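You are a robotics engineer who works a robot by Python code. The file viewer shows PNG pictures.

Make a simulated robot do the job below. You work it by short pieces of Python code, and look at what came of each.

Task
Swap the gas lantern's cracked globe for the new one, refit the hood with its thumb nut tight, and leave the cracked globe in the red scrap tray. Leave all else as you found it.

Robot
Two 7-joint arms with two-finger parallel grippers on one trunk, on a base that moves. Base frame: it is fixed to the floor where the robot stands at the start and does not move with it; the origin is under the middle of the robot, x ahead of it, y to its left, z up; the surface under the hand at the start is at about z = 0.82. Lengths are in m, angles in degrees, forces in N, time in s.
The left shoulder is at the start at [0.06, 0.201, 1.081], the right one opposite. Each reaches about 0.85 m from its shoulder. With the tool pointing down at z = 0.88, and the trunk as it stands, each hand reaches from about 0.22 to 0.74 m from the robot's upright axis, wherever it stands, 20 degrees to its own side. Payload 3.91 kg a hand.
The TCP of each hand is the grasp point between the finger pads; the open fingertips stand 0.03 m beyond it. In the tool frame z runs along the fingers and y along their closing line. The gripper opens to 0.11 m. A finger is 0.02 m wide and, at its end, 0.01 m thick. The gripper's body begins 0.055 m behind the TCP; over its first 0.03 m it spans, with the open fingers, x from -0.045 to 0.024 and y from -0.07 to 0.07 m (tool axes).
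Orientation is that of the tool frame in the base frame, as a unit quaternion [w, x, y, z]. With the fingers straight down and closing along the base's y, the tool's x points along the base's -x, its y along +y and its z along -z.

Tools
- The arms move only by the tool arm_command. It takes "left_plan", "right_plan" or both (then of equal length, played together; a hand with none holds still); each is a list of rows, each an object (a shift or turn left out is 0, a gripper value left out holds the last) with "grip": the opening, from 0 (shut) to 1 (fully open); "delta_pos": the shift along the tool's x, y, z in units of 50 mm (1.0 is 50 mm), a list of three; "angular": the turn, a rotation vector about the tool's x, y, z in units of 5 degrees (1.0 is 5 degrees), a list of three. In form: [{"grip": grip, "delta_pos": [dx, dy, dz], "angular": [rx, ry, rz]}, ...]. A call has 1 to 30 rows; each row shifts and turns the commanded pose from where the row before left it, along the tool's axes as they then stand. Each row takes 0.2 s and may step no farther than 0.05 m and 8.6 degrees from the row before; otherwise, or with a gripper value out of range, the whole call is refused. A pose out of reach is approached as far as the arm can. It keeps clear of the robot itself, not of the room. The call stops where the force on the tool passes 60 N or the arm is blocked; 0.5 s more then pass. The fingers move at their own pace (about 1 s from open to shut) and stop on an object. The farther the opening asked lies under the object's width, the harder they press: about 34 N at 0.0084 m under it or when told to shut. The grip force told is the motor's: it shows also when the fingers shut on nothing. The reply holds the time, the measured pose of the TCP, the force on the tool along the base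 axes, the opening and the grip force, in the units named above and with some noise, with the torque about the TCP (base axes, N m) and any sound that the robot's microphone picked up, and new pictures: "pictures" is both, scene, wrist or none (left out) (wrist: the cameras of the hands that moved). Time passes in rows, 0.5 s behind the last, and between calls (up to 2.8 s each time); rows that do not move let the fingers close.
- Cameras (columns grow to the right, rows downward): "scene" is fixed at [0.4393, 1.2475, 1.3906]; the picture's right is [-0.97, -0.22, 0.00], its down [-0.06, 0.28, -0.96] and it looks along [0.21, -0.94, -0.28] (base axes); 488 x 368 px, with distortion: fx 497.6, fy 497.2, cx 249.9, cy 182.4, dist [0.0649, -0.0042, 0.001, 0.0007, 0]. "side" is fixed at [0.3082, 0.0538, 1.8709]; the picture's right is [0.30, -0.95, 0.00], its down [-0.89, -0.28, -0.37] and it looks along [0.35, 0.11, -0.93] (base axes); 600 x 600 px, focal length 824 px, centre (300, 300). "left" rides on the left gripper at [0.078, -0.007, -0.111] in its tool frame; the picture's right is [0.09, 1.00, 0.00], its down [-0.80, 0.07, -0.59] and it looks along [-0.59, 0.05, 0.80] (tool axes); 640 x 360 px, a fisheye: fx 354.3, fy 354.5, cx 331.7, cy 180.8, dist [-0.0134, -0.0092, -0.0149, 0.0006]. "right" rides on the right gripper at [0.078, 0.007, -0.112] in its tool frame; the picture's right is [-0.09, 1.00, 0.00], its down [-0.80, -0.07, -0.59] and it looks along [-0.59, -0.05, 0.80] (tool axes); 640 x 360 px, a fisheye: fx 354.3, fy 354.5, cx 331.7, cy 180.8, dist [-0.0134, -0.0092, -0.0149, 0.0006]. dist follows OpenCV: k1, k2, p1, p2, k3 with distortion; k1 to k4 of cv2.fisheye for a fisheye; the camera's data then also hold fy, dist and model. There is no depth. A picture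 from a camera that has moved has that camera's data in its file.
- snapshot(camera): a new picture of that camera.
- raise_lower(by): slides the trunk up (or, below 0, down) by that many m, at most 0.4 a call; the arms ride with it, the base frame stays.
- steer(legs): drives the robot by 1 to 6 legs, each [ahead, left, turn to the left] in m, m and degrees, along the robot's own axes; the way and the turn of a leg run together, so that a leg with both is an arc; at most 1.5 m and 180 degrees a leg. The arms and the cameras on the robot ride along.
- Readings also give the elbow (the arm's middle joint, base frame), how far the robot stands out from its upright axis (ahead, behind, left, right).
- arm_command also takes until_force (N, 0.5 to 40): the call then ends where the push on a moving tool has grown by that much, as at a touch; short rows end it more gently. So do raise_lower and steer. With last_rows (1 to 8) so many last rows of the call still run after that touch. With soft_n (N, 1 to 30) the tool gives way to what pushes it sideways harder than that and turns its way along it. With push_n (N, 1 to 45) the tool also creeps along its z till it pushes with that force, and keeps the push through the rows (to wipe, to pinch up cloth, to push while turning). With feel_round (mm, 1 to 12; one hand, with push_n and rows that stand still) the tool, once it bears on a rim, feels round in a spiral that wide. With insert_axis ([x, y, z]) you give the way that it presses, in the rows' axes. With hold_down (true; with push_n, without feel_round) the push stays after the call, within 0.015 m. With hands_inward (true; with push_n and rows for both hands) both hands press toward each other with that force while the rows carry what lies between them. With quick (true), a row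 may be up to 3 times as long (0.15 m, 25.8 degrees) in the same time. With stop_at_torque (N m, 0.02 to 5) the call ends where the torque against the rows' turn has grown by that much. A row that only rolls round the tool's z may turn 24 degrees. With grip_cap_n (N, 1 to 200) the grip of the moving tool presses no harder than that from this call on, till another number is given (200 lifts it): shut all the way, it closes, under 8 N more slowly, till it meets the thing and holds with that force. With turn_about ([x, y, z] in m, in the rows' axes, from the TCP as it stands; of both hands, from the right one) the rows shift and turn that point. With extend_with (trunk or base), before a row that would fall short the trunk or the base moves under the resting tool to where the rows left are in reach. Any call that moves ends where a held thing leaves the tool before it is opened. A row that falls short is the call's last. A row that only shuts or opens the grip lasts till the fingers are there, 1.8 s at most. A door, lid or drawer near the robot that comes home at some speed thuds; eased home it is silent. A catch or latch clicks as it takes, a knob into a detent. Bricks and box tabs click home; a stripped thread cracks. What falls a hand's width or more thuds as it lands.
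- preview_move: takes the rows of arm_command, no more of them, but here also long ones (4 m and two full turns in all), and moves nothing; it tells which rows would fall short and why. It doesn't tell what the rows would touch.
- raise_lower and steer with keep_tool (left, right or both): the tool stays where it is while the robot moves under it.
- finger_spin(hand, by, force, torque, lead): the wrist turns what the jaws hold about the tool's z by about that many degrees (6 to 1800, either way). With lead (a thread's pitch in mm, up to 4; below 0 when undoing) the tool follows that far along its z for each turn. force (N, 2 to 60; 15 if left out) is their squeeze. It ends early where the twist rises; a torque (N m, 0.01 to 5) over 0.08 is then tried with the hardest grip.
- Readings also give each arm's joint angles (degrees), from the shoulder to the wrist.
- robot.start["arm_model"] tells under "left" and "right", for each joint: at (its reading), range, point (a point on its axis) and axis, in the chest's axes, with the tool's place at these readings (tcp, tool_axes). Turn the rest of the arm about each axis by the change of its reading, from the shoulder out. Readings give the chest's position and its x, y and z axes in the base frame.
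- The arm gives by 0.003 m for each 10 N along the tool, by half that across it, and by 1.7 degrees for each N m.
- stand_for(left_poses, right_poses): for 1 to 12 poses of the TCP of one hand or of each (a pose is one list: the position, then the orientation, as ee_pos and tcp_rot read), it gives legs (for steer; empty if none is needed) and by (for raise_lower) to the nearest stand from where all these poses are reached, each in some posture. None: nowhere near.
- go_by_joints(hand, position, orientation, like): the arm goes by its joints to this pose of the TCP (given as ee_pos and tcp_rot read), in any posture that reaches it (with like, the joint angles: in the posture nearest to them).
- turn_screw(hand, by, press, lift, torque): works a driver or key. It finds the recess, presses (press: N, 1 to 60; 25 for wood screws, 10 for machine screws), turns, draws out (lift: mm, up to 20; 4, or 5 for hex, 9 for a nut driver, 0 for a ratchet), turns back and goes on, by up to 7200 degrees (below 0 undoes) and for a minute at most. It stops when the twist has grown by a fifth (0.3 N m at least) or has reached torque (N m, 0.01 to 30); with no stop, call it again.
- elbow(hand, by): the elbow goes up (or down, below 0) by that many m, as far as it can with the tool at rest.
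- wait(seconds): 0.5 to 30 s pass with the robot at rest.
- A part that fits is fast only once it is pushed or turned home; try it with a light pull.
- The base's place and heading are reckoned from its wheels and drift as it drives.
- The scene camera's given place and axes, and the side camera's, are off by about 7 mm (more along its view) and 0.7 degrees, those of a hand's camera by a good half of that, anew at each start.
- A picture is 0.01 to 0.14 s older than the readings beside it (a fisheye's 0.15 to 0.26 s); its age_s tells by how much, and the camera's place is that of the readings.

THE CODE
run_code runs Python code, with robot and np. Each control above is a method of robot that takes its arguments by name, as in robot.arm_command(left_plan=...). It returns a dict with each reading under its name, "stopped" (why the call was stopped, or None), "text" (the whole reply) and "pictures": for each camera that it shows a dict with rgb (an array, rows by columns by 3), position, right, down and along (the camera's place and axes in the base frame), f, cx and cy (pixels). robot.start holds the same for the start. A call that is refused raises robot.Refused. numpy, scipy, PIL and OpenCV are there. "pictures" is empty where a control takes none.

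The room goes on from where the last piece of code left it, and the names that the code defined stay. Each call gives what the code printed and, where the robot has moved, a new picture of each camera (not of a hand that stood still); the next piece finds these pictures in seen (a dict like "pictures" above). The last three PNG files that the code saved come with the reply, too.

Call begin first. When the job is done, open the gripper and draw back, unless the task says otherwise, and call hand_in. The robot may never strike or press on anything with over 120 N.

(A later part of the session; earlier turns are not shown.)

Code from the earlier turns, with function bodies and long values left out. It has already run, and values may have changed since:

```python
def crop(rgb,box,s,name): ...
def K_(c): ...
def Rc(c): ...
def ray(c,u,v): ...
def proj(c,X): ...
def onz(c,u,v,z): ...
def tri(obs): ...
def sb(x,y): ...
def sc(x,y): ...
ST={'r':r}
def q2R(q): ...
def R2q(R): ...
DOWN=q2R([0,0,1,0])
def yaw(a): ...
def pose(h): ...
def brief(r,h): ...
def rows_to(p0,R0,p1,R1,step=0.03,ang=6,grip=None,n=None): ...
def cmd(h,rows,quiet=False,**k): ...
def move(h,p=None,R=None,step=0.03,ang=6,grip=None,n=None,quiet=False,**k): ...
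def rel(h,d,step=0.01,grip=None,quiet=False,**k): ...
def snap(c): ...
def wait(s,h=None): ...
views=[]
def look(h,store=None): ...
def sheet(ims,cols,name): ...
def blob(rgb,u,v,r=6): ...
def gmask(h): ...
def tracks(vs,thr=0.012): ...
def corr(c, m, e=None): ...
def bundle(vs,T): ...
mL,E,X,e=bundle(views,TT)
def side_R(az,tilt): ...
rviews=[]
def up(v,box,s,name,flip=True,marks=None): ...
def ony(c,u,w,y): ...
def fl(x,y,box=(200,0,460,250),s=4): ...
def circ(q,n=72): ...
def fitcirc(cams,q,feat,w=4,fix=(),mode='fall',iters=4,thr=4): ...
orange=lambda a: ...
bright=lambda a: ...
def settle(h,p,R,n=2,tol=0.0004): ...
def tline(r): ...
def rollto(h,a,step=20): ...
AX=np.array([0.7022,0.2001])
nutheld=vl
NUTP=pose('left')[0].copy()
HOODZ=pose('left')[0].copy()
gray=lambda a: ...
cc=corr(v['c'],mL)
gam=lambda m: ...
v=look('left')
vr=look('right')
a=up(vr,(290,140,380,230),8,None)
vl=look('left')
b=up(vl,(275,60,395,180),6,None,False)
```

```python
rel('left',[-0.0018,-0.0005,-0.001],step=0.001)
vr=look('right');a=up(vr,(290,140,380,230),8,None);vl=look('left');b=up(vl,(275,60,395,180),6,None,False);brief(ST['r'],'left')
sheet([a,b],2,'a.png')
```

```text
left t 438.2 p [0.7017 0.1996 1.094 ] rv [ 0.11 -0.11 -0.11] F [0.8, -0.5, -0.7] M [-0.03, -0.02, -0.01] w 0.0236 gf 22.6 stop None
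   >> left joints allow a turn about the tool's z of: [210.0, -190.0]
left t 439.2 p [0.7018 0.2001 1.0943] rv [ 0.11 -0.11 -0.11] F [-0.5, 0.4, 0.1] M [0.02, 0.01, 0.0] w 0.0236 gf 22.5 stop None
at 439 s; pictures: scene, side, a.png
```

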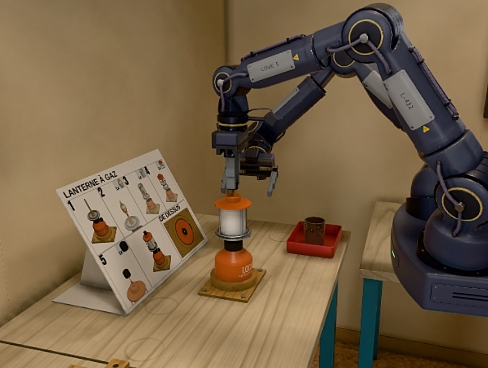

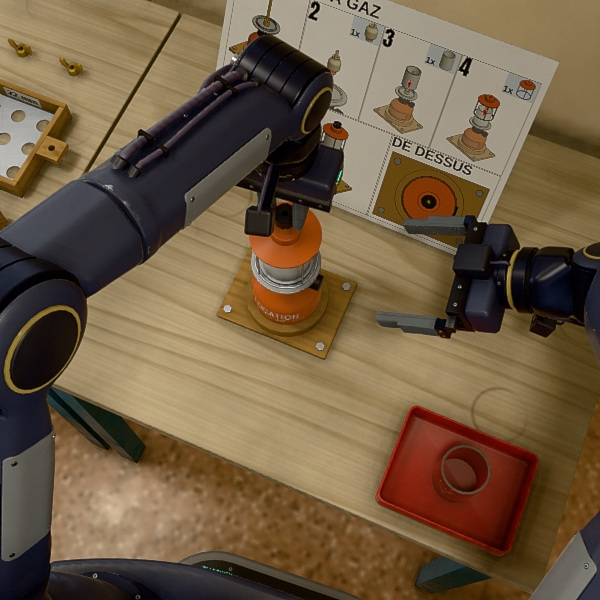

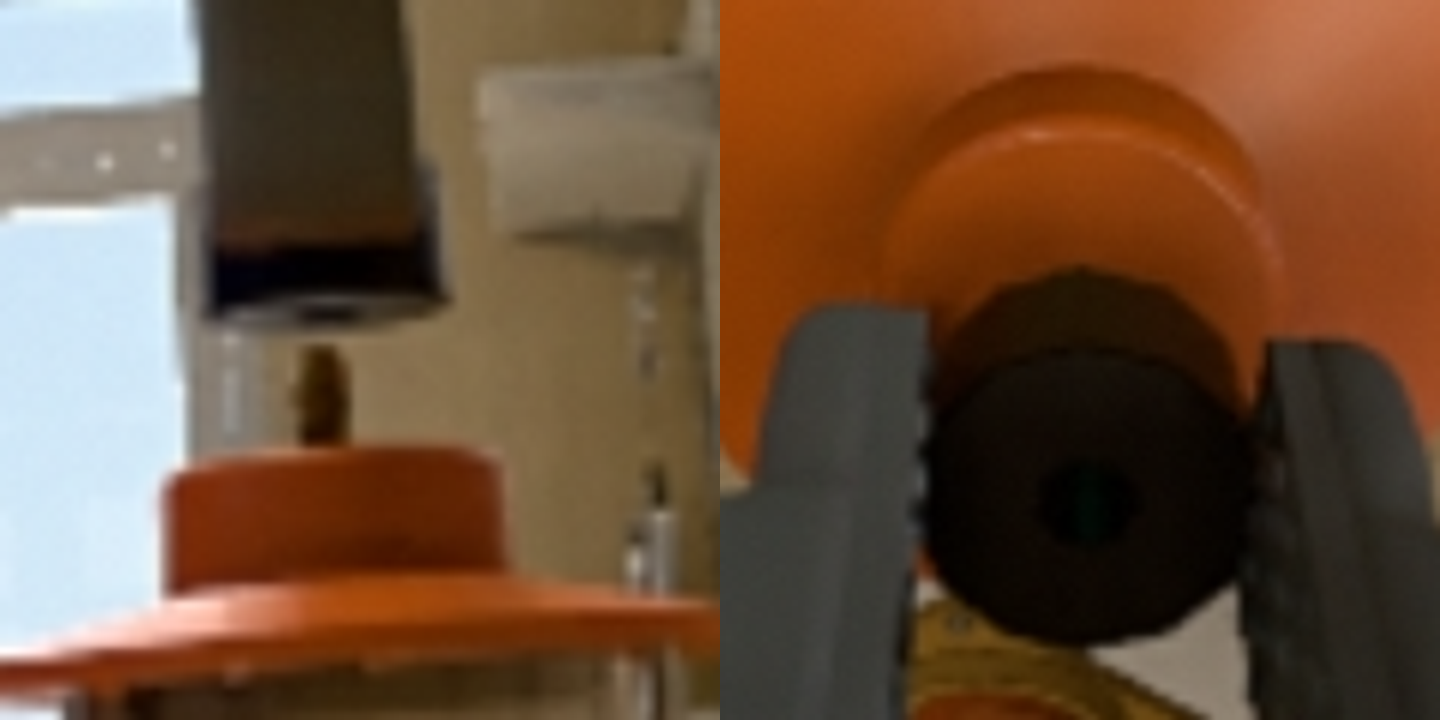

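```python
rel('left',[-0.0005,0,-0.002],step=0.0007,until_force=3)
rel('left',[0,0,-0.014],step=0.0006,until_force=3)
vr=look('right');a=up(vr,(290,140,380,230),8,None);vl=look('left');b=up(vl,(275,60,395,180),6,None,False);brief(ST['r'],'left')
sheet([a,b],2,'a.png')
```

```text
left t 440.1 p [0.7008 0.1999 1.0911] rv [ 0.11 -0.23 -0.11] F [-0.3, -0.3, -0.5] M [-0.01, -0.03, -0.03] w 0.0236 gf 22.7 stop None
   >> left joints allow a turn about the tool's z of: [210.0, -190.0]
left t 444.2 p [0.7007 0.2    1.082 ] rv [0.11 0.   0.  ] F [-1.5, 1.1, -1.1] M [-0.05, 0.06, -0.02] w 0.0236 gf 22.7 stop stopped in row 18 (left hand): the force on the tool changed by as much as was asked; the commanded pose now lies on the row's line, as far along as the tool got
   >> left joints allow a turn about the tool's z of: [210.0, -190.0]
   >> stopped in row 18 (left hand): the force on the tool changed by as much as was asked; the commanded pose now lies on the row's line, as far along as the tool got
left t 445.3 p [0.7007 0.2    1.082 ] rv [ 0.11  0.11 -0.11] F [-3.0, 2.1, -1.7] M [-0.02, 0.05, 0.01] w 0.0236 gf 22.9 stop None
at 445 s; pictures: scene, left, side, a.png
```

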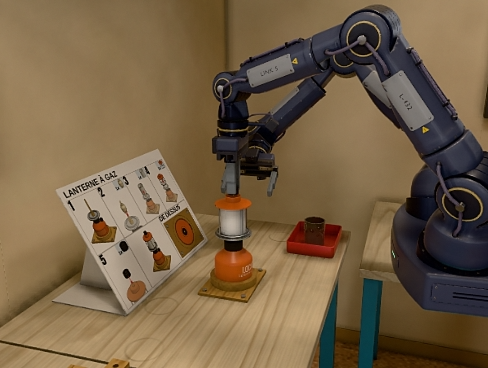

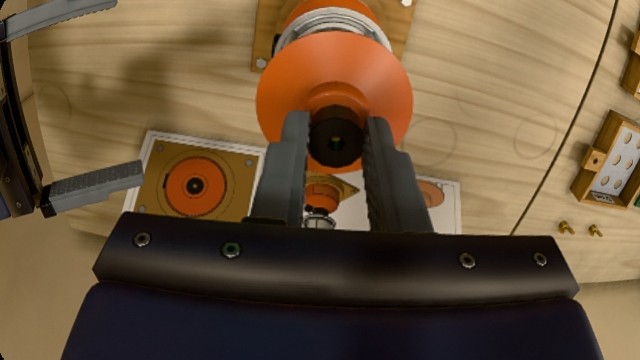

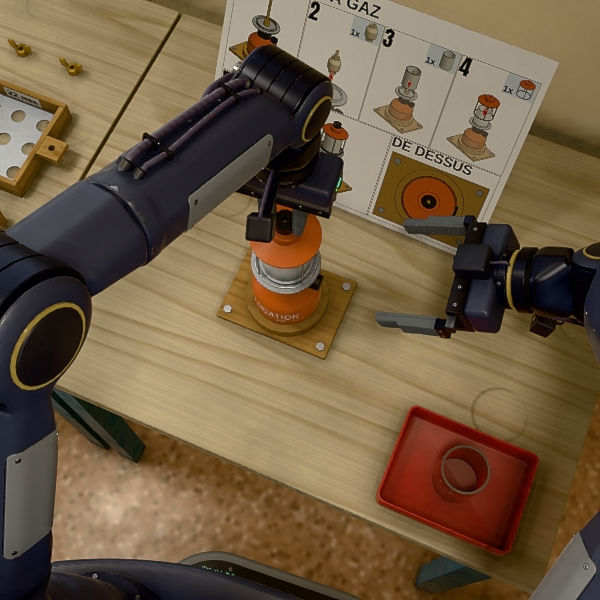

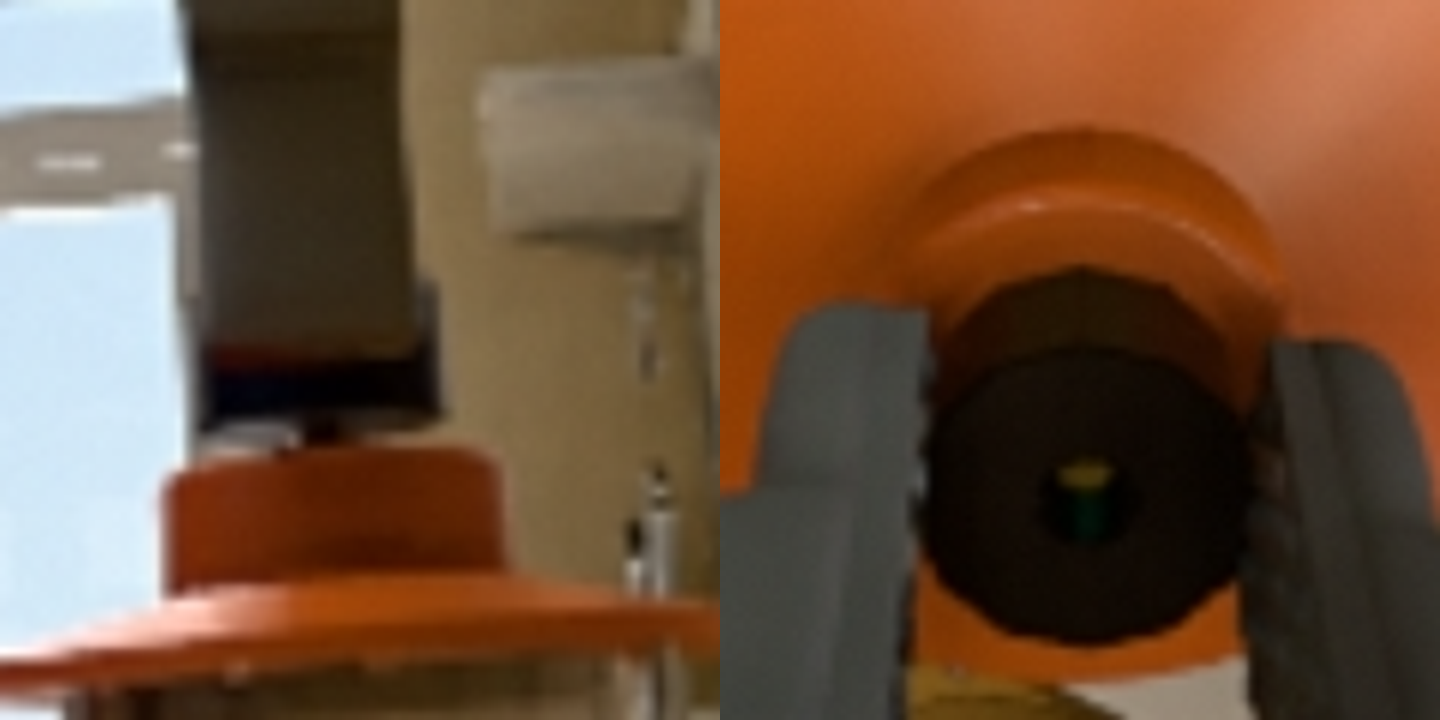

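```python
r=cmd('left',[{}]*3,push_n=3); 
for i in range(4):
    r=cmd('left',[{'angular':[0,0,1.6]}]*5+[{},{}],push_n=3,quiet=True); tline(r)
    if abs(r['left_moment'][2])>0.2 or r['stopped']: break
vr=look('right');a=up(vr,(290,140,380,230),8,None);vl=look('left');b=up(vl,(275,60,395,180),6,None,False);brief(ST['r'],'left')
sheet([a,b],2,'a.png')
```

```text
left t 446.0 p [0.7007 0.2    1.082 ] rv [ 0.11  0.11 -0.11] F [-4.4, 0.6, 3.5] M [0.01, 0.09, -0.05] w 0.0236 gf 23.1 stop None
   >> left joints allow a turn about the tool's z of: [210.0, -190.0]
[  0.   -0.1 -40. ] [0.702, 0.2013, 1.0811] [-1.2, 2.0, 4.3] [-0.04, 0.13, 0.01] 0.0236 22.7 None
[  0.    0.1 -80. ] [0.7022, 0.2007, 1.0809] [-0.9, 1.6, 5.0] [0.02, 0.0, 0.02] 0.0236 22.9 None
[   0.4    0.4 -120.3] [0.7027, 0.2005, 1.0808] [2.6, 2.5, 4.0] [0.08, -0.05, 0.01] 0.0236 22.7 None
[   0.5    0.7 -160.3] [0.7024, 0.2008, 1.0809] [2.5, 2.7, 1.0] [0.02, -0.02, 0.02] 0.0236 22.4 None
left t 453.9 p [0.7025 0.2008 1.0809] rv [   0.33    0.65 -160.3 ] F [1.5, 1.7, 2.6] M [0.01, -0.07, 0.0] w 0.0236 gf 22.3 stop None
at 454 s; pictures: scene, left, side, a.png
```

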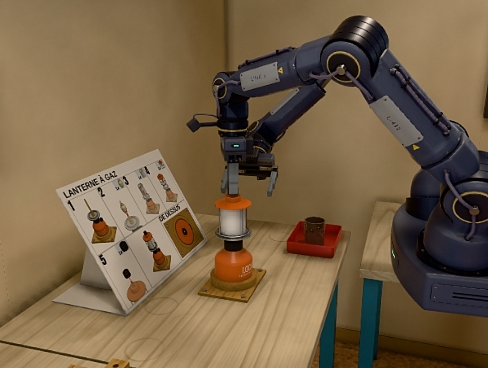

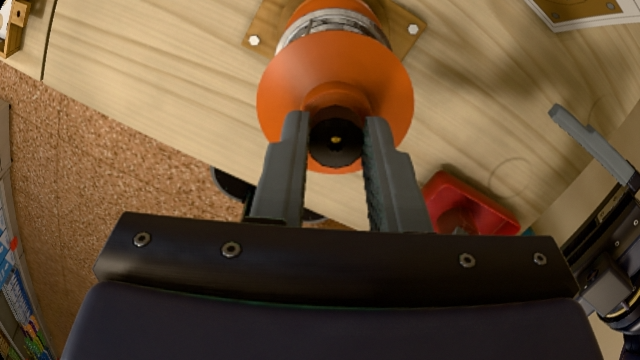

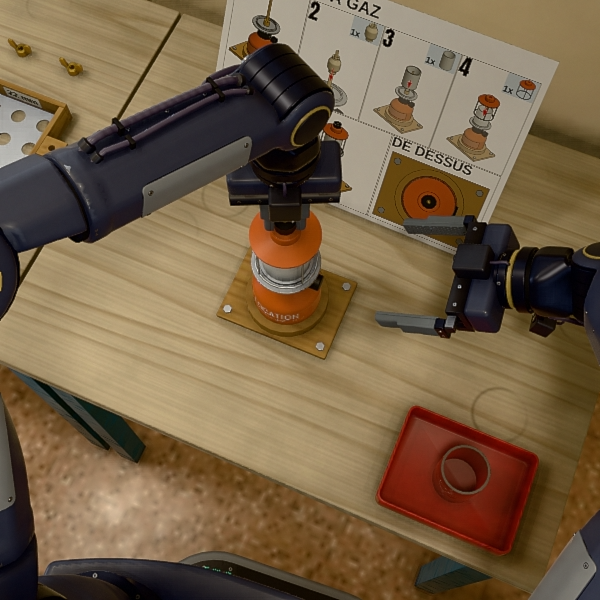

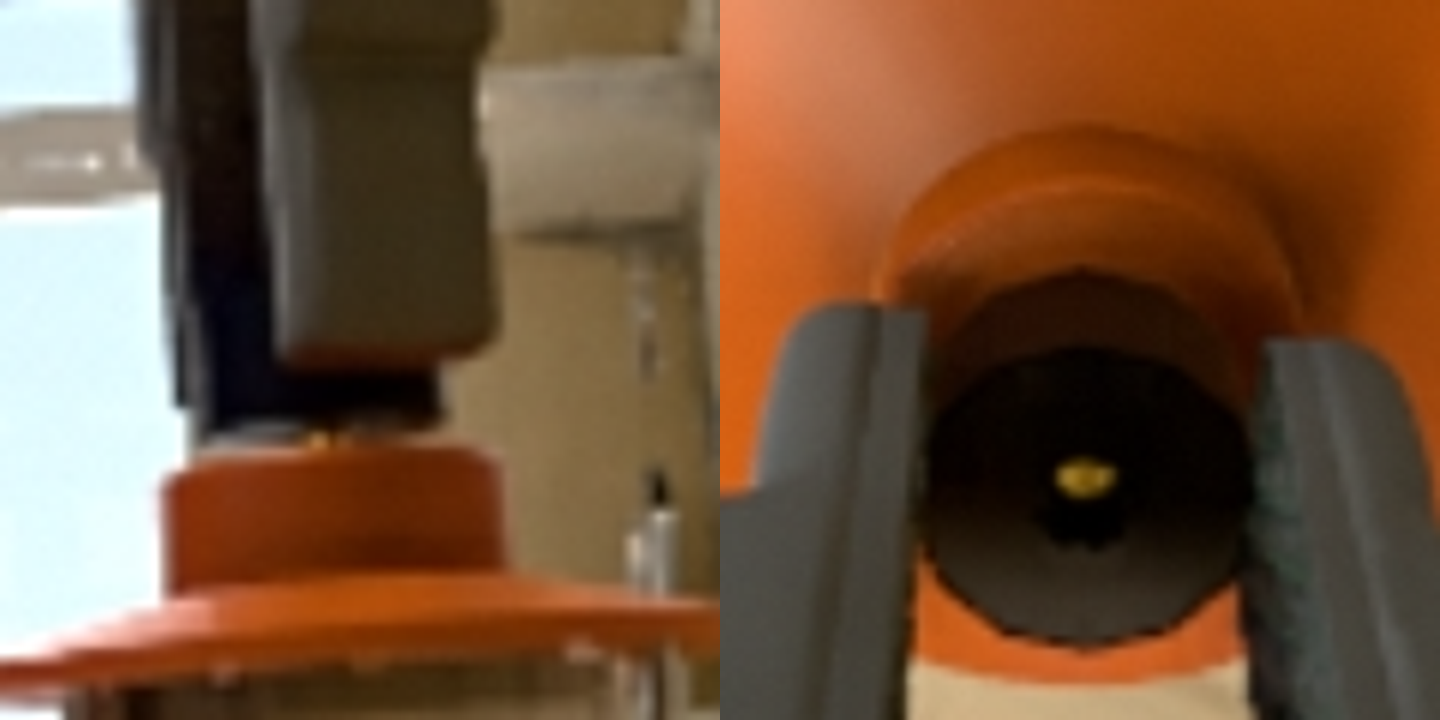

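```python
rel('left',[0,0,0.004],step=0.0004,until_force=6)
wait(0.5,'left')
```

```text
left t 456.8 p [0.7025 0.2008 1.0809] rv [   0.33    0.65 -160.3 ] F [2.9, 1.9, -0.6] M [0.02, -0.04, -0.02] w 0.0236 gf 22.7 stop stopped in row 11 (left hand): the force on the tool changed by as much as was asked; the commanded pose now lies on the row's line, as far along as the tool got
   >> left joints allow a turn about the tool's z of: [50.0, -350.0]
   >> stopped in row 11 (left hand): the force on the tool changed by as much as was asked; the commanded pose now lies on the row's line, as far along as the tool got
left t 457.4 p [0.7025 0.2008 1.0809] rv [   0.33    0.65 -160.3 ] F [3.5, 1.7, 0.0] M [0.01, -0.07, 0.03] w 0.0236 gf 22.8 stop None
at 457 s; pictures: scene, side
```

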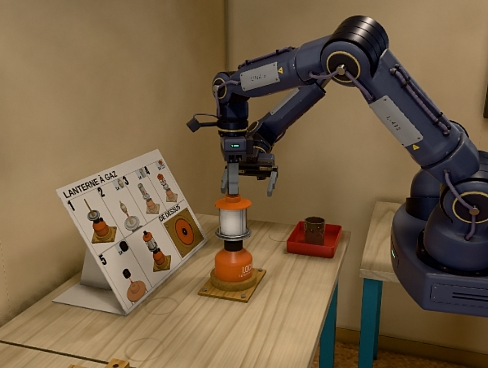

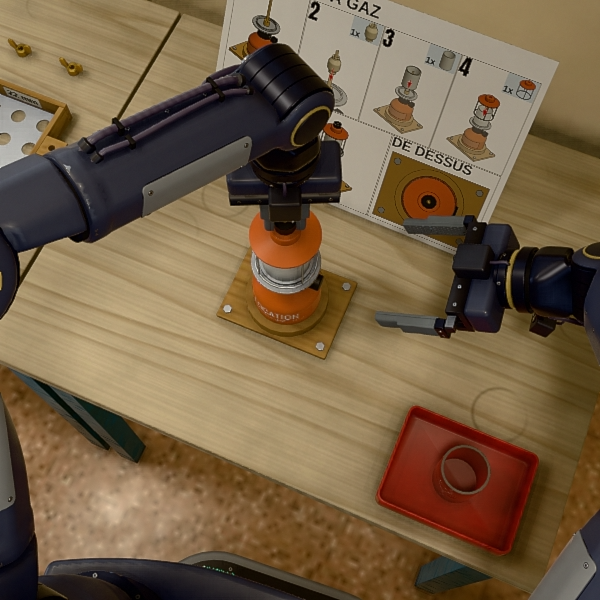

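```python
cmd('left',[{'grip':0.34}],grip_cap_n=200)
rollto('left',20); wait(0.5,'left')
move('left',[0.7022,0.2004,1.0805],yaw(20))
r=robot.finger_spin(hand='left',by=1080,force=15,lead=1.0); ST['r']=r; brief(r,'left')
print(ST['r']['left_elbow'],ST['r']['left_joint angles'])
vr=look('right');a=up(vr,(290,140,380,230),8,None);vl=look('left');b=up(vl,(275,60,395,180),6,None,False)
sheet([a,b],2,'a.png')
```

```text
left t 458.1 p [0.7014 0.1995 1.0809] rv [   0.33    0.65 -160.08] F [0.7, 0.0, -0.3] M [0.0, 0.0, 0.02] w 0.0374 gf 0.0 stop None
   >> left joints allow a turn about the tool's z of: [50.0, -350.0]
left t 461.1 p [0.702  0.2    1.0826] rv [ 0.35  0.   19.81] F [0.6, -0.2, -0.3] M [0.01, 0.01, -0.02] w 0.0374 gf 0.0 stop None
left t 461.6 p [0.7016 0.2006 1.0797] rv [-0.12  0.   19.92] F [0.0, 0.2, 0.5] M [-0.03, -0.01, -0.03] w 0.0374 gf 0.1 stop None
   >> left joints allow a turn about the tool's z of: [230.0, -170.0]
left t 522.3 p [0.7025 0.1998 1.0779] rv [  -0.97   -0.16 -159.96] F [0.0, -0.3, 0.1] M [-0.01, 0.0, -0.02] w 0.0377 gf 0.1 stop None
   >> fingers rolled: 1080.0
   >> strokes: 7
[0.4494, 0.3683, 1.3619] [-4.4, 43.2, 21.8, 74.1, -34.1, 76.3, -126.3]
at 523 s; pictures: scene, left, side, a.png
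```

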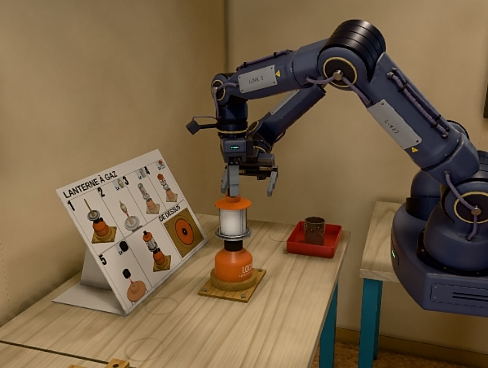

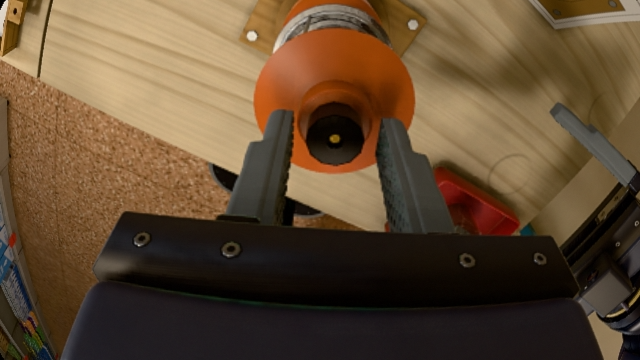

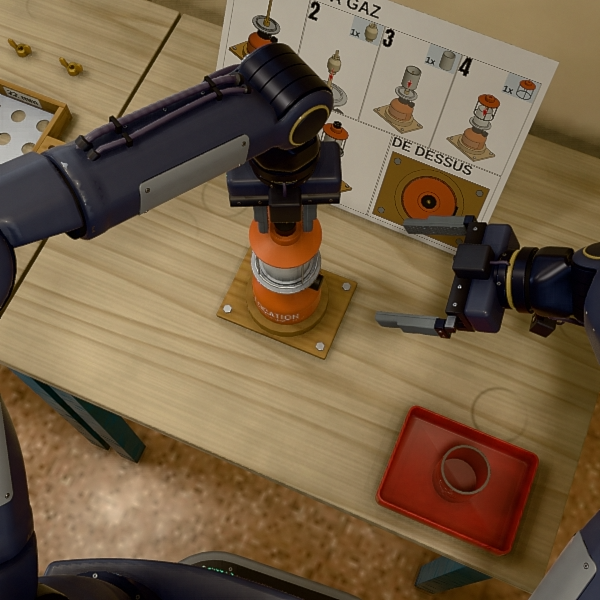

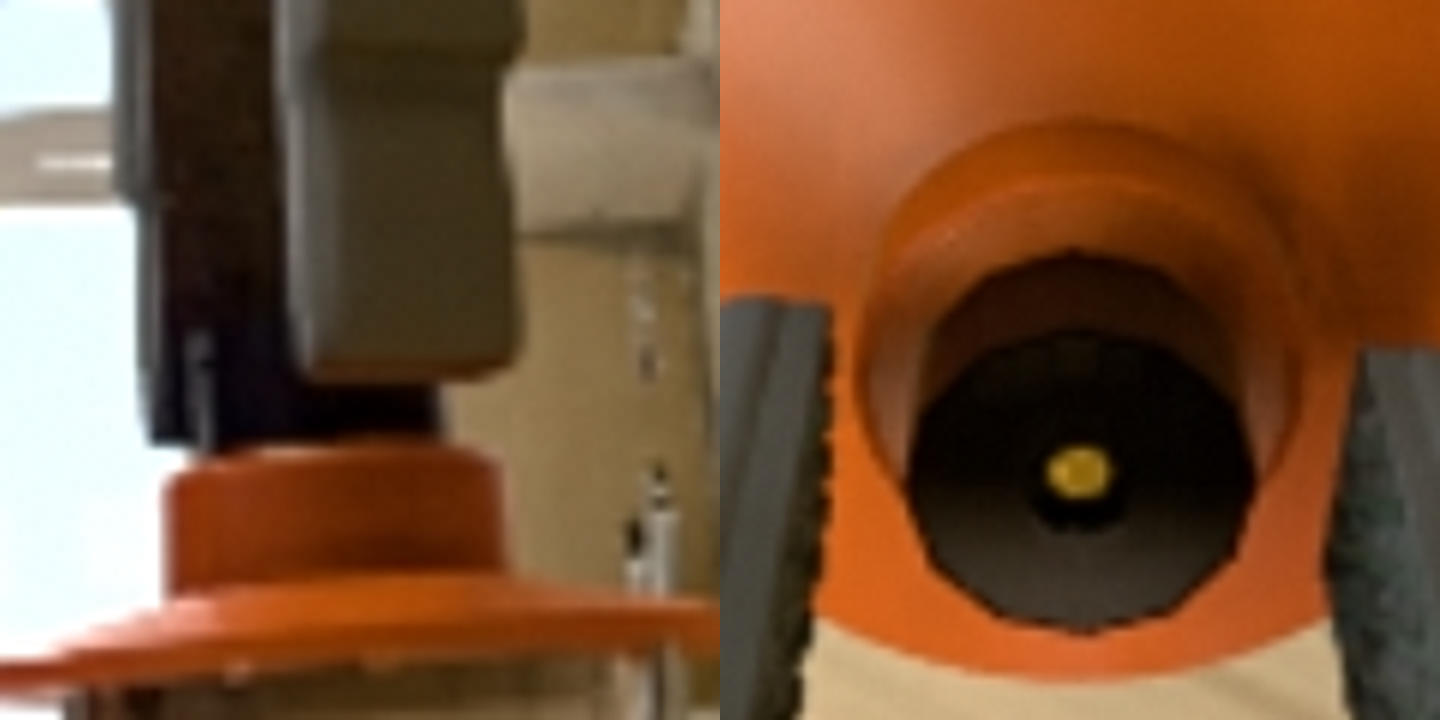

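```python
rollto('left',80); wait(0.5)
move('left',[0.7022,0.2004,1.0765],yaw(80))
cmd('left',[{'grip':0.0}],grip_cap_n=40)
def turn(deg,step=6,**k):
    n=int(np.ceil(abs(deg)/step)); 
    r=cmd('left',[{'angular':[0,0,deg/n/5],'delta_pos':[0,0,deg/n/360*0.001/0.05]}]*n+[{},{}],quiet=True,**k); tline(r); return r
for i in range(7):
    r=turn(30,step=6,stop_at_torque=0.2)
    if r['stopped'] or abs(r['left_moment'][2])>0.12: break
```

```text
left t 527.2 p [0.7025 0.2002 1.0764] rv [ 0.12  0.   80.02] F [0.0, -1.0, -0.5] M [0.0, -0.01, -0.03] w 0.0377 gf 0.1 stop None
   >> left joints allow a turn about the tool's z of: [290.0, -110.0]
left t 527.9 p [0.7031 0.2002 1.0783] rv [ 0.25  0.12 80.02] F [-2.7, 0.7, 0.4] M [0.02, 0.04, 0.04] w 0.0244 gf 34.0 stop None
   >> left joints allow a turn about the tool's z of: [290.0, -110.0]
[ 0.2 -0.1 50.1] [0.7031, 0.2001, 1.0782] [-0.8, -1.9, 0.4] [-0.01, 0.0, 0.01] 0.0244 33.8 None
[ 0.2 -0.1 20.1] [0.7031, 0.2001, 1.0781] [-0.1, -1.4, -0.6] [-0.03, -0.08, -0.02] 0.0244 34.1 None
[ -0.1  -0.1 -10. ] [0.7031, 0.2, 1.078] [-1.7, 1.0, 0.1] [-0.01, -0.02, 0.0] 0.0244 34.1 None
[  0.    0.1 -39.9] [0.7032, 0.1999, 1.0779] [-2.1, -1.4, 1.1] [-0.04, 0.16, -0.04] 0.0244 34.0 None
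[  0.1   0.1 -69.9] [0.7031, 0.1999, 1.0779] [-4.7, -2.5, -0.5] [0.02, -0.08, 0.1] 0.0244 34.3 None
[   0.    0. -100.] [0.703, 0.1999, 1.0779] [-2.9, -3.1, -0.9] [-0.07, -0.08, 0.09] 0.0247 34.1 None
[   0.1   -0.1 -129.4] [0.7031, 0.2019, 1.0768] [0.2, -0.5, -0.1] [-0.01, 0.06, 0.08] 0.0232 34.0 None
at 540 s; pictures: scene, left, side
```

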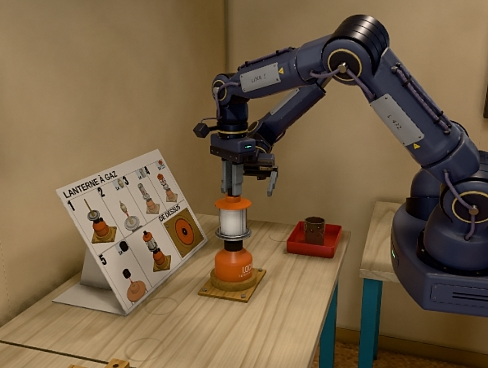

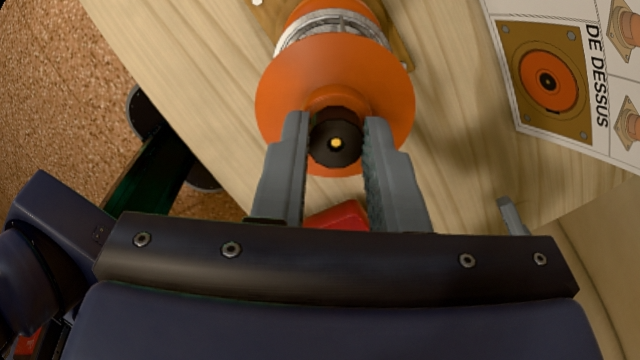

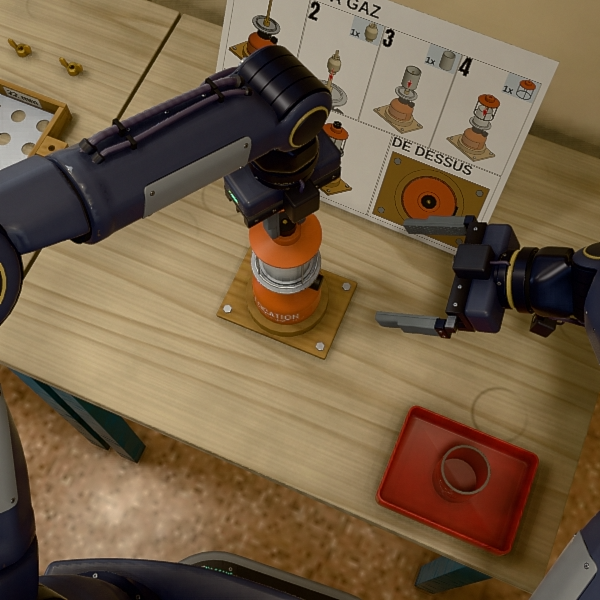

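```python
cmd('left',[{'grip':0.34}],quiet=True)
rollto('left',50.6); wait(0.5)
move('left',[0.7022,0.2004,1.0755],yaw(50.6))
cmd('left',[{'grip':0.0}],grip_cap_n=40)
wait(0.5,'left')
for i in range(25):
    r=turn(3,step=3)
    if r['stopped'] or abs(r['left_moment'][2])>0.57: break
```

```text
left t 543.9 p [0.7025 0.2014 1.0769] rv [-0.24  0.   50.77] F [-1.4, 0.6, 0.5] M [0.0, -0.03, 0.02] w 0.0374 gf 0.2 stop None
   >> left joints allow a turn about the tool's z of: [260.0, -140.0]
left t 544.9 p [0.7024 0.2011 1.0769] rv [-0.12  0.12 50.77] F [-2.0, 0.4, 3.0] M [0.02, 0.01, -0.01] w 0.0233 gf 33.7 stop None
   >> left joints allow a turn about the tool's z of: [260.0, -140.0]
left t 545.4 p [0.7024 0.2011 1.0769] rv [-0.24  0.24 50.93] F [-1.5, -0.3, 2.0] M [0.06, 0.13, 0.0] w 0.0233 gf 34.1 stop None
[-0.2  0.4 48.2] [0.7024, 0.2012, 1.0769] [1.2, -2.1, 1.1] [-0.01, 0.01, 0.2] 0.0233 34.4 None
[-0.4  0.1 45.2] [0.7024, 0.2012, 1.0769] [2.1, -1.7, 0.4] [-0.07, 0.15, 0.21] 0.0233 34.2 None
[-0.4  0.2 42.1] [0.7025, 0.2011, 1.0769] [-2.4, -2.5, -0.1] [-0.03, -0.09, 0.25] 0.0233 34.3 None
[-0.4  0.1 39.3] [0.7025, 0.2012, 1.0769] [-1.6, -2.7, 2.2] [-0.06, 0.21, 0.25] 0.0233 33.7 None
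[-0.3  0.1 36.2] [0.7025, 0.2011, 1.0769] [0.3, -1.6, 0.3] [0.07, -0.05, 0.23] 0.0232 33.6 None
[-0.6  0.1 33.5] [0.7025, 0.2012, 1.0769] [0.6, -0.8, 0.3] [-0.07, -0.03, 0.19] 0.0233 34.1 None
[-0.6  0.2 30.2] [0.7026, 0.2012, 1.0769] [0.4, -1.6, 0.2] [0.01, 0.11, 0.3] 0.0232 34.1 None
[-0.3  0.  27.1] [0.7025, 0.201, 1.0769] [-0.2, -1.5, 0.2] [-0.02, -0.02, 0.18] 0.0232 33.8 None
[-0.5  0.  24.1] [0.7026, 0.201, 1.0769] [-1.2, -0.9, 0.2] [-0.25, -0.06, 0.26] 0.0232 34.3 None
[-0.5  0.1 21.3] [0.7026, 0.201, 1.0769] [0.6, -1.6, -0.1] [0.04, 0.0, 0.33] 0.0232 34.0 None
[-0.5  0.  18.5] [0.7026, 0.201, 1.0769] [-0.3, -1.0, -0.2] [-0.1, -0.13, 0.27] 0.0232 34.1 None
[-0.6  0.1 15.4] [0.7027, 0.201, 1.0769] [-0.7, -1.6, -0.8] [-0.07, 0.04, 0.31] 0.0232 34.1 None
[-0.5 -0.1 12.4] [0.7026, 0.2009, 1.0769] [0.7, -2.0, -0.1] [-0.03, 0.14, 0.28] 0.0232 33.7 None
[-0.3  0.   9.4] [0.7027, 0.2009, 1.0769] [0.0, -2.0, -0.5] [0.02, 0.02, 0.29] 0.0232 33.2 None
[-0.3  0.1  6.5] [0.7031, 0.1996, 1.0763] [-0.4, -1.3, 0.3] [0.03, -0.02, 0.34] 0.0232 33.6 None
[-0.3 -0.1  3.3] [0.703, 0.1996, 1.0763] [-0.1, -1.7, 0.1] [-0.05, -0.06, 0.29] 0.0232 33.7 None
[-0.1  0.   0.3] [0.7031, 0.1995, 1.0763] [0.1, -2.3, -1.2] [0.02, -0.02, 0.34] 0.0232 34.1 None
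[-0.2  0.1 -2.5] [0.7031, 0.1994, 1.0763] [-0.4, -2.9, -0.6] [0.05, -0.03, 0.34] 0.0232 34.2 None
[ 0.   0.  -5.4] [0.7031, 0.1994, 1.0763] [-1.6, -0.6, 1.0] [-0.01, -0.04, 0.36] 0.0232 34.1 None
[-0.1  0.1 -8.4] [0.7031, 0.1993, 1.0762] [0.3, -1.2, 0.0] [0.01, -0.01, 0.34] 0.0232 33.9 None
[ -0.2   0.1 -11.5] [0.7031, 0.1993, 1.0762] [0.2, -1.8, 0.0] [-0.05, 0.03, 0.34] 0.0232 34.7 None
[ -0.1   0.1 -14.6] [0.7031, 0.1993, 1.0762] [-0.3, -1.7, -0.5] [0.08, -0.12, 0.41] 0.0232 33.7 None
[ -0.1   0.2 -17.2] [0.7031, 0.1992, 1.0762] [-0.1, -2.9, -0.2] [0.09, -0.04, 0.31] 0.0232 34.1 None
[ -0.2   0.  -20.5] [0.7031, 0.1992, 1.0762] [-0.2, -2.8, -0.5] [-0.03, 0.05, 0.45] 0.0233 34.2 None
[ -0.2   0.1 -23.3] [0.7031, 0.1992, 1.0762] [0.6, -1.6, 0.3] [-0.06, -0.04, 0.44] 0.0233 34.2 None
at 563 s; pictures: scene, left, side
```

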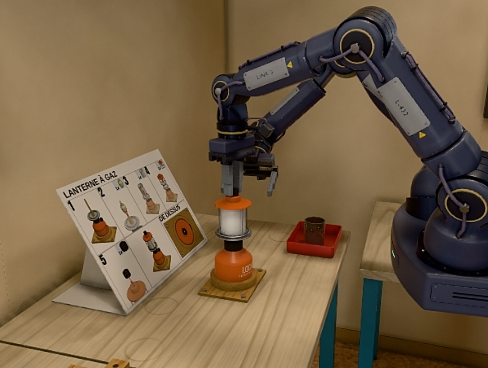

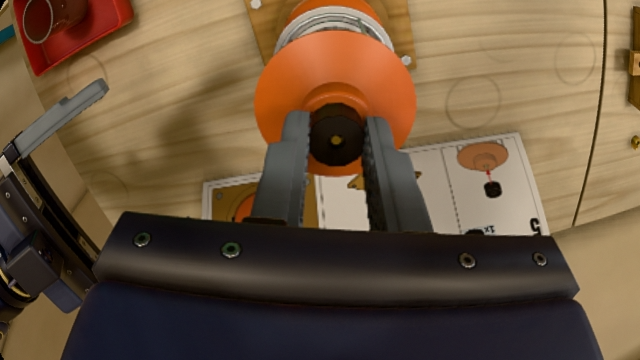

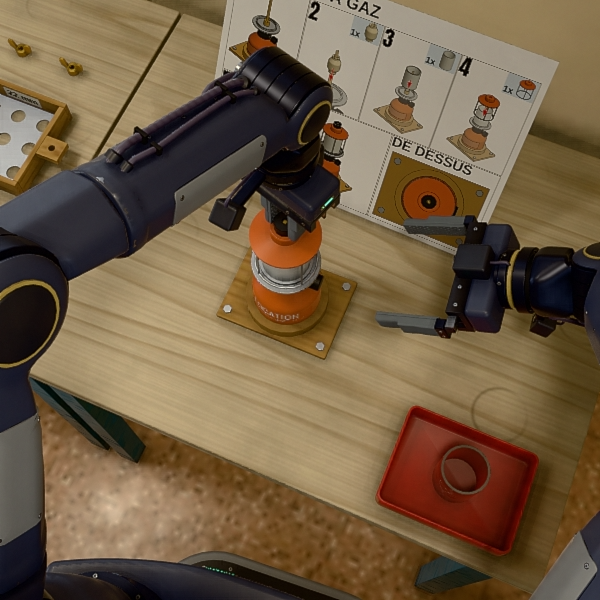

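```python
prev=0
for i in range(22):
    r=turn(3,step=3); m=r['left_moment'][2]
    if r['stopped'] or m>0.68 or (m>0.6 and prev>0.57) or r['left_grip_width']>0.0240: break
    prev=m
for i in range(3): wait(0.5,'left')
vr=look('right');a=up(vr,(240,15,420,195),4,None);vl=look('left');b=up(vl,(275,60,395,180),6,None,False)
sheet([a,b],2,'a.png')
```

```text
[ -0.1   0.1 -26.2] [0.7031, 0.1991, 1.0762] [-2.5, -2.9, -0.2] [0.0, -0.12, 0.42] 0.0233 34.0 None
[ -0.3   0.  -29.4] [0.7031, 0.1992, 1.0762] [-2.1, -5.4, 0.6] [0.14, -0.09, 0.41] 0.0233 32.9 None
[ -0.3   0.  -32.3] [0.7031, 0.1992, 1.0762] [0.2, -4.0, 0.1] [-0.03, -0.06, 0.42] 0.0233 33.7 None
[ -0.5  -0.2 -35.4] [0.703, 0.1992, 1.0762] [0.6, -4.3, 0.4] [0.07, -0.02, 0.54] 0.0233 33.5 None
[ -0.6  -0.2 -38.3] [0.703, 0.1992, 1.0762] [0.7, -3.7, -0.9] [0.01, -0.05, 0.46] 0.0233 34.6 None
[ -0.5  -0.1 -41.5] [0.703, 0.1991, 1.0762] [1.8, -3.5, -0.1] [-0.29, 0.12, 0.42] 0.0233 33.4 None
[ -0.4  -0.1 -44.3] [0.703, 0.1991, 1.0762] [-0.7, -2.9, 3.3] [-0.11, 0.01, 0.46] 0.0233 33.7 None
[ -0.5  -0.1 -47.3] [0.7029, 0.1991, 1.0762] [0.9, -4.0, 0.5] [-0.12, 0.07, 0.44] 0.0233 34.0 None
[ -0.6  -0.2 -50.2] [0.7028, 0.1991, 1.0761] [0.9, -2.0, 0.4] [-0.07, 0.04, 0.39] 0.0233 33.7 None
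[ -0.5  -0.1 -53.1] [0.7018, 0.2002, 1.0761] [0.7, -1.6, -0.4] [-0.02, 0.25, 0.45] 0.0233 34.0 None
[ -0.4   0.  -56.5] [0.7018, 0.2002, 1.0761] [-2.9, -1.3, -0.8] [-0.02, 0.0, 0.48] 0.0233 34.3 None
[ -0.2   0.  -59.3] [0.7018, 0.2001, 1.0761] [-0.9, -3.0, -0.1] [-0.04, 0.44, 0.43] 0.0233 34.4 None
[ -0.2  -0.1 -62.4] [0.7018, 0.2001, 1.0761] [-2.4, -2.4, -0.5] [-0.04, 0.14, 0.49] 0.0233 34.0 None
[ -0.2  -0.1 -65.2] [0.7017, 0.2001, 1.0761] [0.2, -1.7, 0.1] [0.11, 0.37, 0.42] 0.0233 34.4 None
[ -0.2   0.  -68.2] [0.7017, 0.2001, 1.0761] [0.9, -2.8, -0.3] [-0.05, 0.18, 0.6] 0.0234 34.0 None
[ -0.2   0.  -71.4] [0.7017, 0.2001, 1.0761] [0.9, -2.1, 0.6] [-0.09, 0.11, 0.5] 0.0234 33.8 None
[ -0.2  -0.1 -74.5] [0.7015, 0.2004, 1.076] [2.5, -1.9, -0.4] [-0.05, 0.19, 0.45] 0.0239 34.3 None
[ -0.4  -0.1 -77.2] [0.7015, 0.2007, 1.0761] [-2.6, -1.2, -0.2] [-0.08, -0.02, 0.45] 0.0241 33.7 None
left t 577.1 p [0.7015 0.2007 1.0761] rv [ -0.37   0.   -77.66] F [-2.6, -1.9, -0.2] M [0.04, 0.02, 0.3] w 0.0241 gf 33.9 stop None
left t 577.6 p [0.7015 0.2007 1.0761] rv [ -0.37  -0.12 -77.66] F [-3.7, -0.9, 0.1] M [-0.04, -0.08, 0.24] w 0.0241 gf 33.5 stop None
left t 578.1 p [0.7015 0.2007 1.0761] rv [ -0.5    0.   -77.98] F [-3.7, -0.7, -0.4] M [-0.06, -0.05, 0.17] w 0.0241 gf 34.6 stop None
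at 579 s; pictures: scene, left, side, a.png
```

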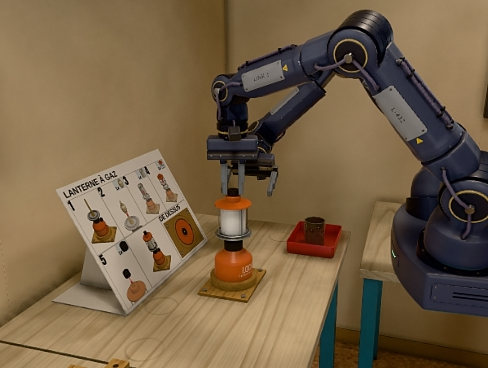

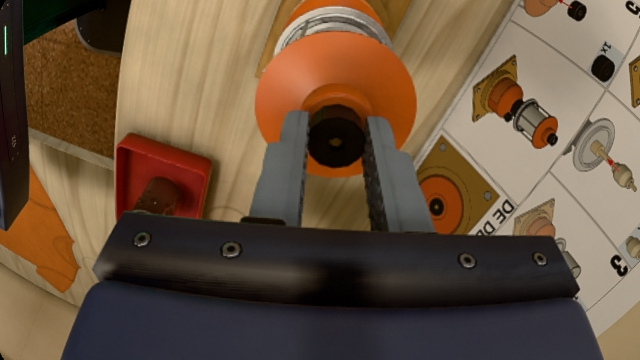

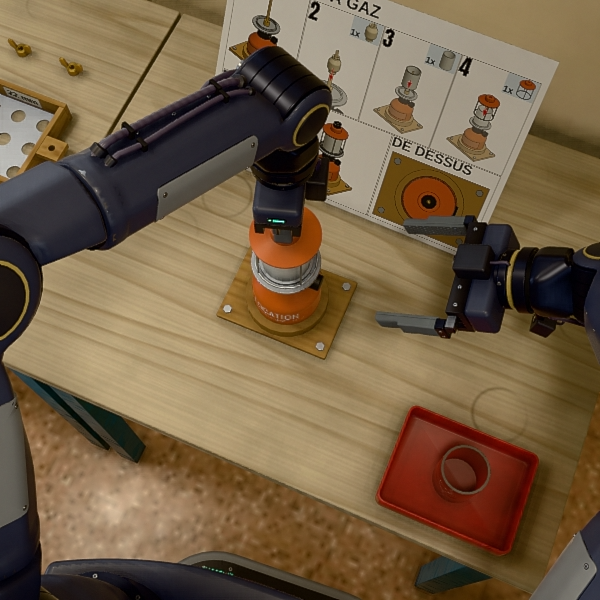

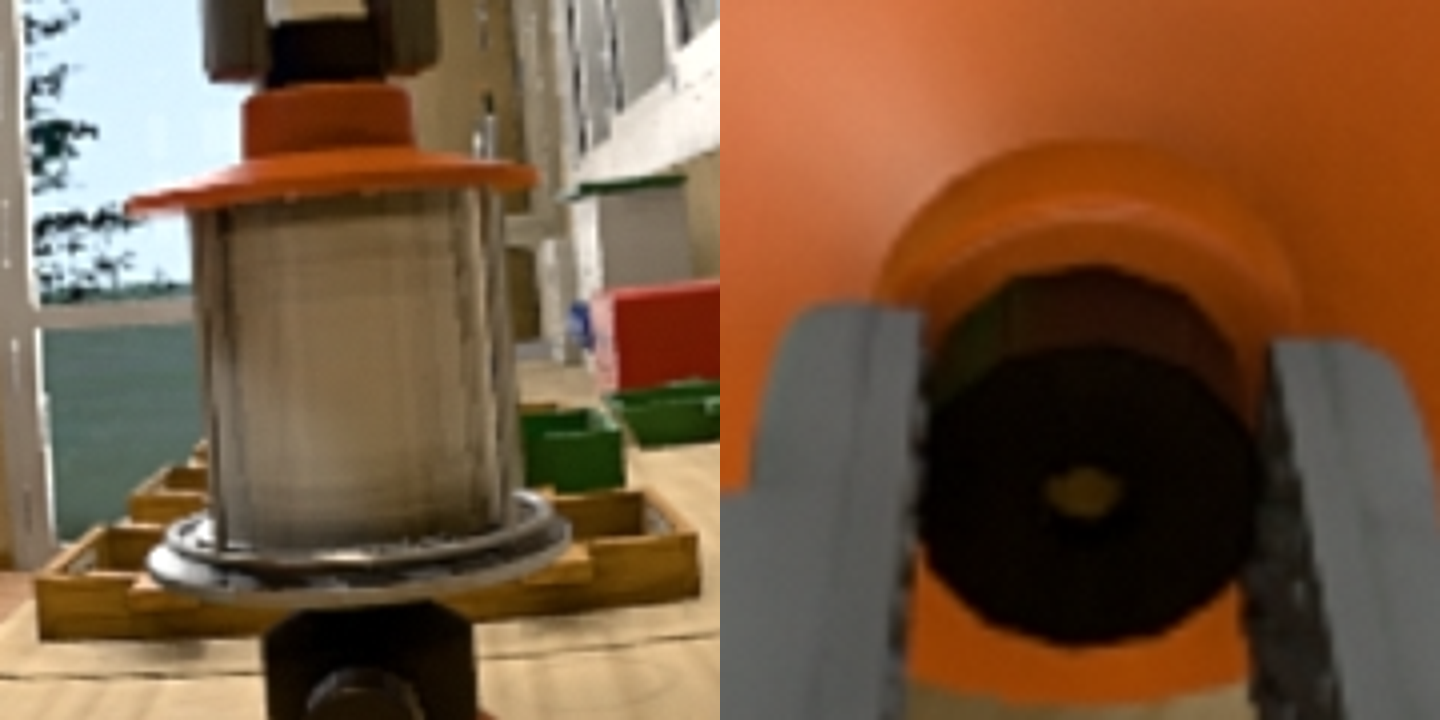

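```python
cmd('left',[{'grip':0.4}],quiet=True)
rel('left',[0,0,0.046],step=0.01,quiet=True)
rollto('left',0)
move('left',views[1]['p'],DOWN)
move('right',rviews[1]['p'],rviews[1]['R'])
wait(1)
now=[look('right') for i in range(3)]; vl=look('left')
print(now[0]['p'],rviews[1]['p'])
sheet([up(rviews[1],(270,25,390,195),5,None),up(now[0],(270,25,390,195),5,None)],2,'a.png')
sheet([gam(up(views[1],(303,70,363,130),10,None,False)),gam(up(vl,(303,70,363,130),10,None,False))],2,'b.png')
```

```text
left t 583.3 p [0.6987 0.2005 1.1214] rv [ 0.   -0.23  0.11] F [0.8, 0.5, 0.6] M [0.02, -0.01, 0.0] w 0.0441 gf 0.1 stop None
   >> left joints allow a turn about the tool's z of: [210.0, -190.0]
right t 583.9 p [0.7013 0.05   1.0283] rv [ 48.41 -48.41  80.5 ] F [-0.2, 0.4, 0.0] M [0.06, 0.0, -0.02] w 0.1098 gf 0.0 stop None
   >> right joints allow a turn about the tool's z of: [300.0, -120.0]
[0.7014 0.0498 1.0283] [0.7004 0.0495 1.0282]
at 587 s; pictures: scene, right, left, side, a.png, b.png
```

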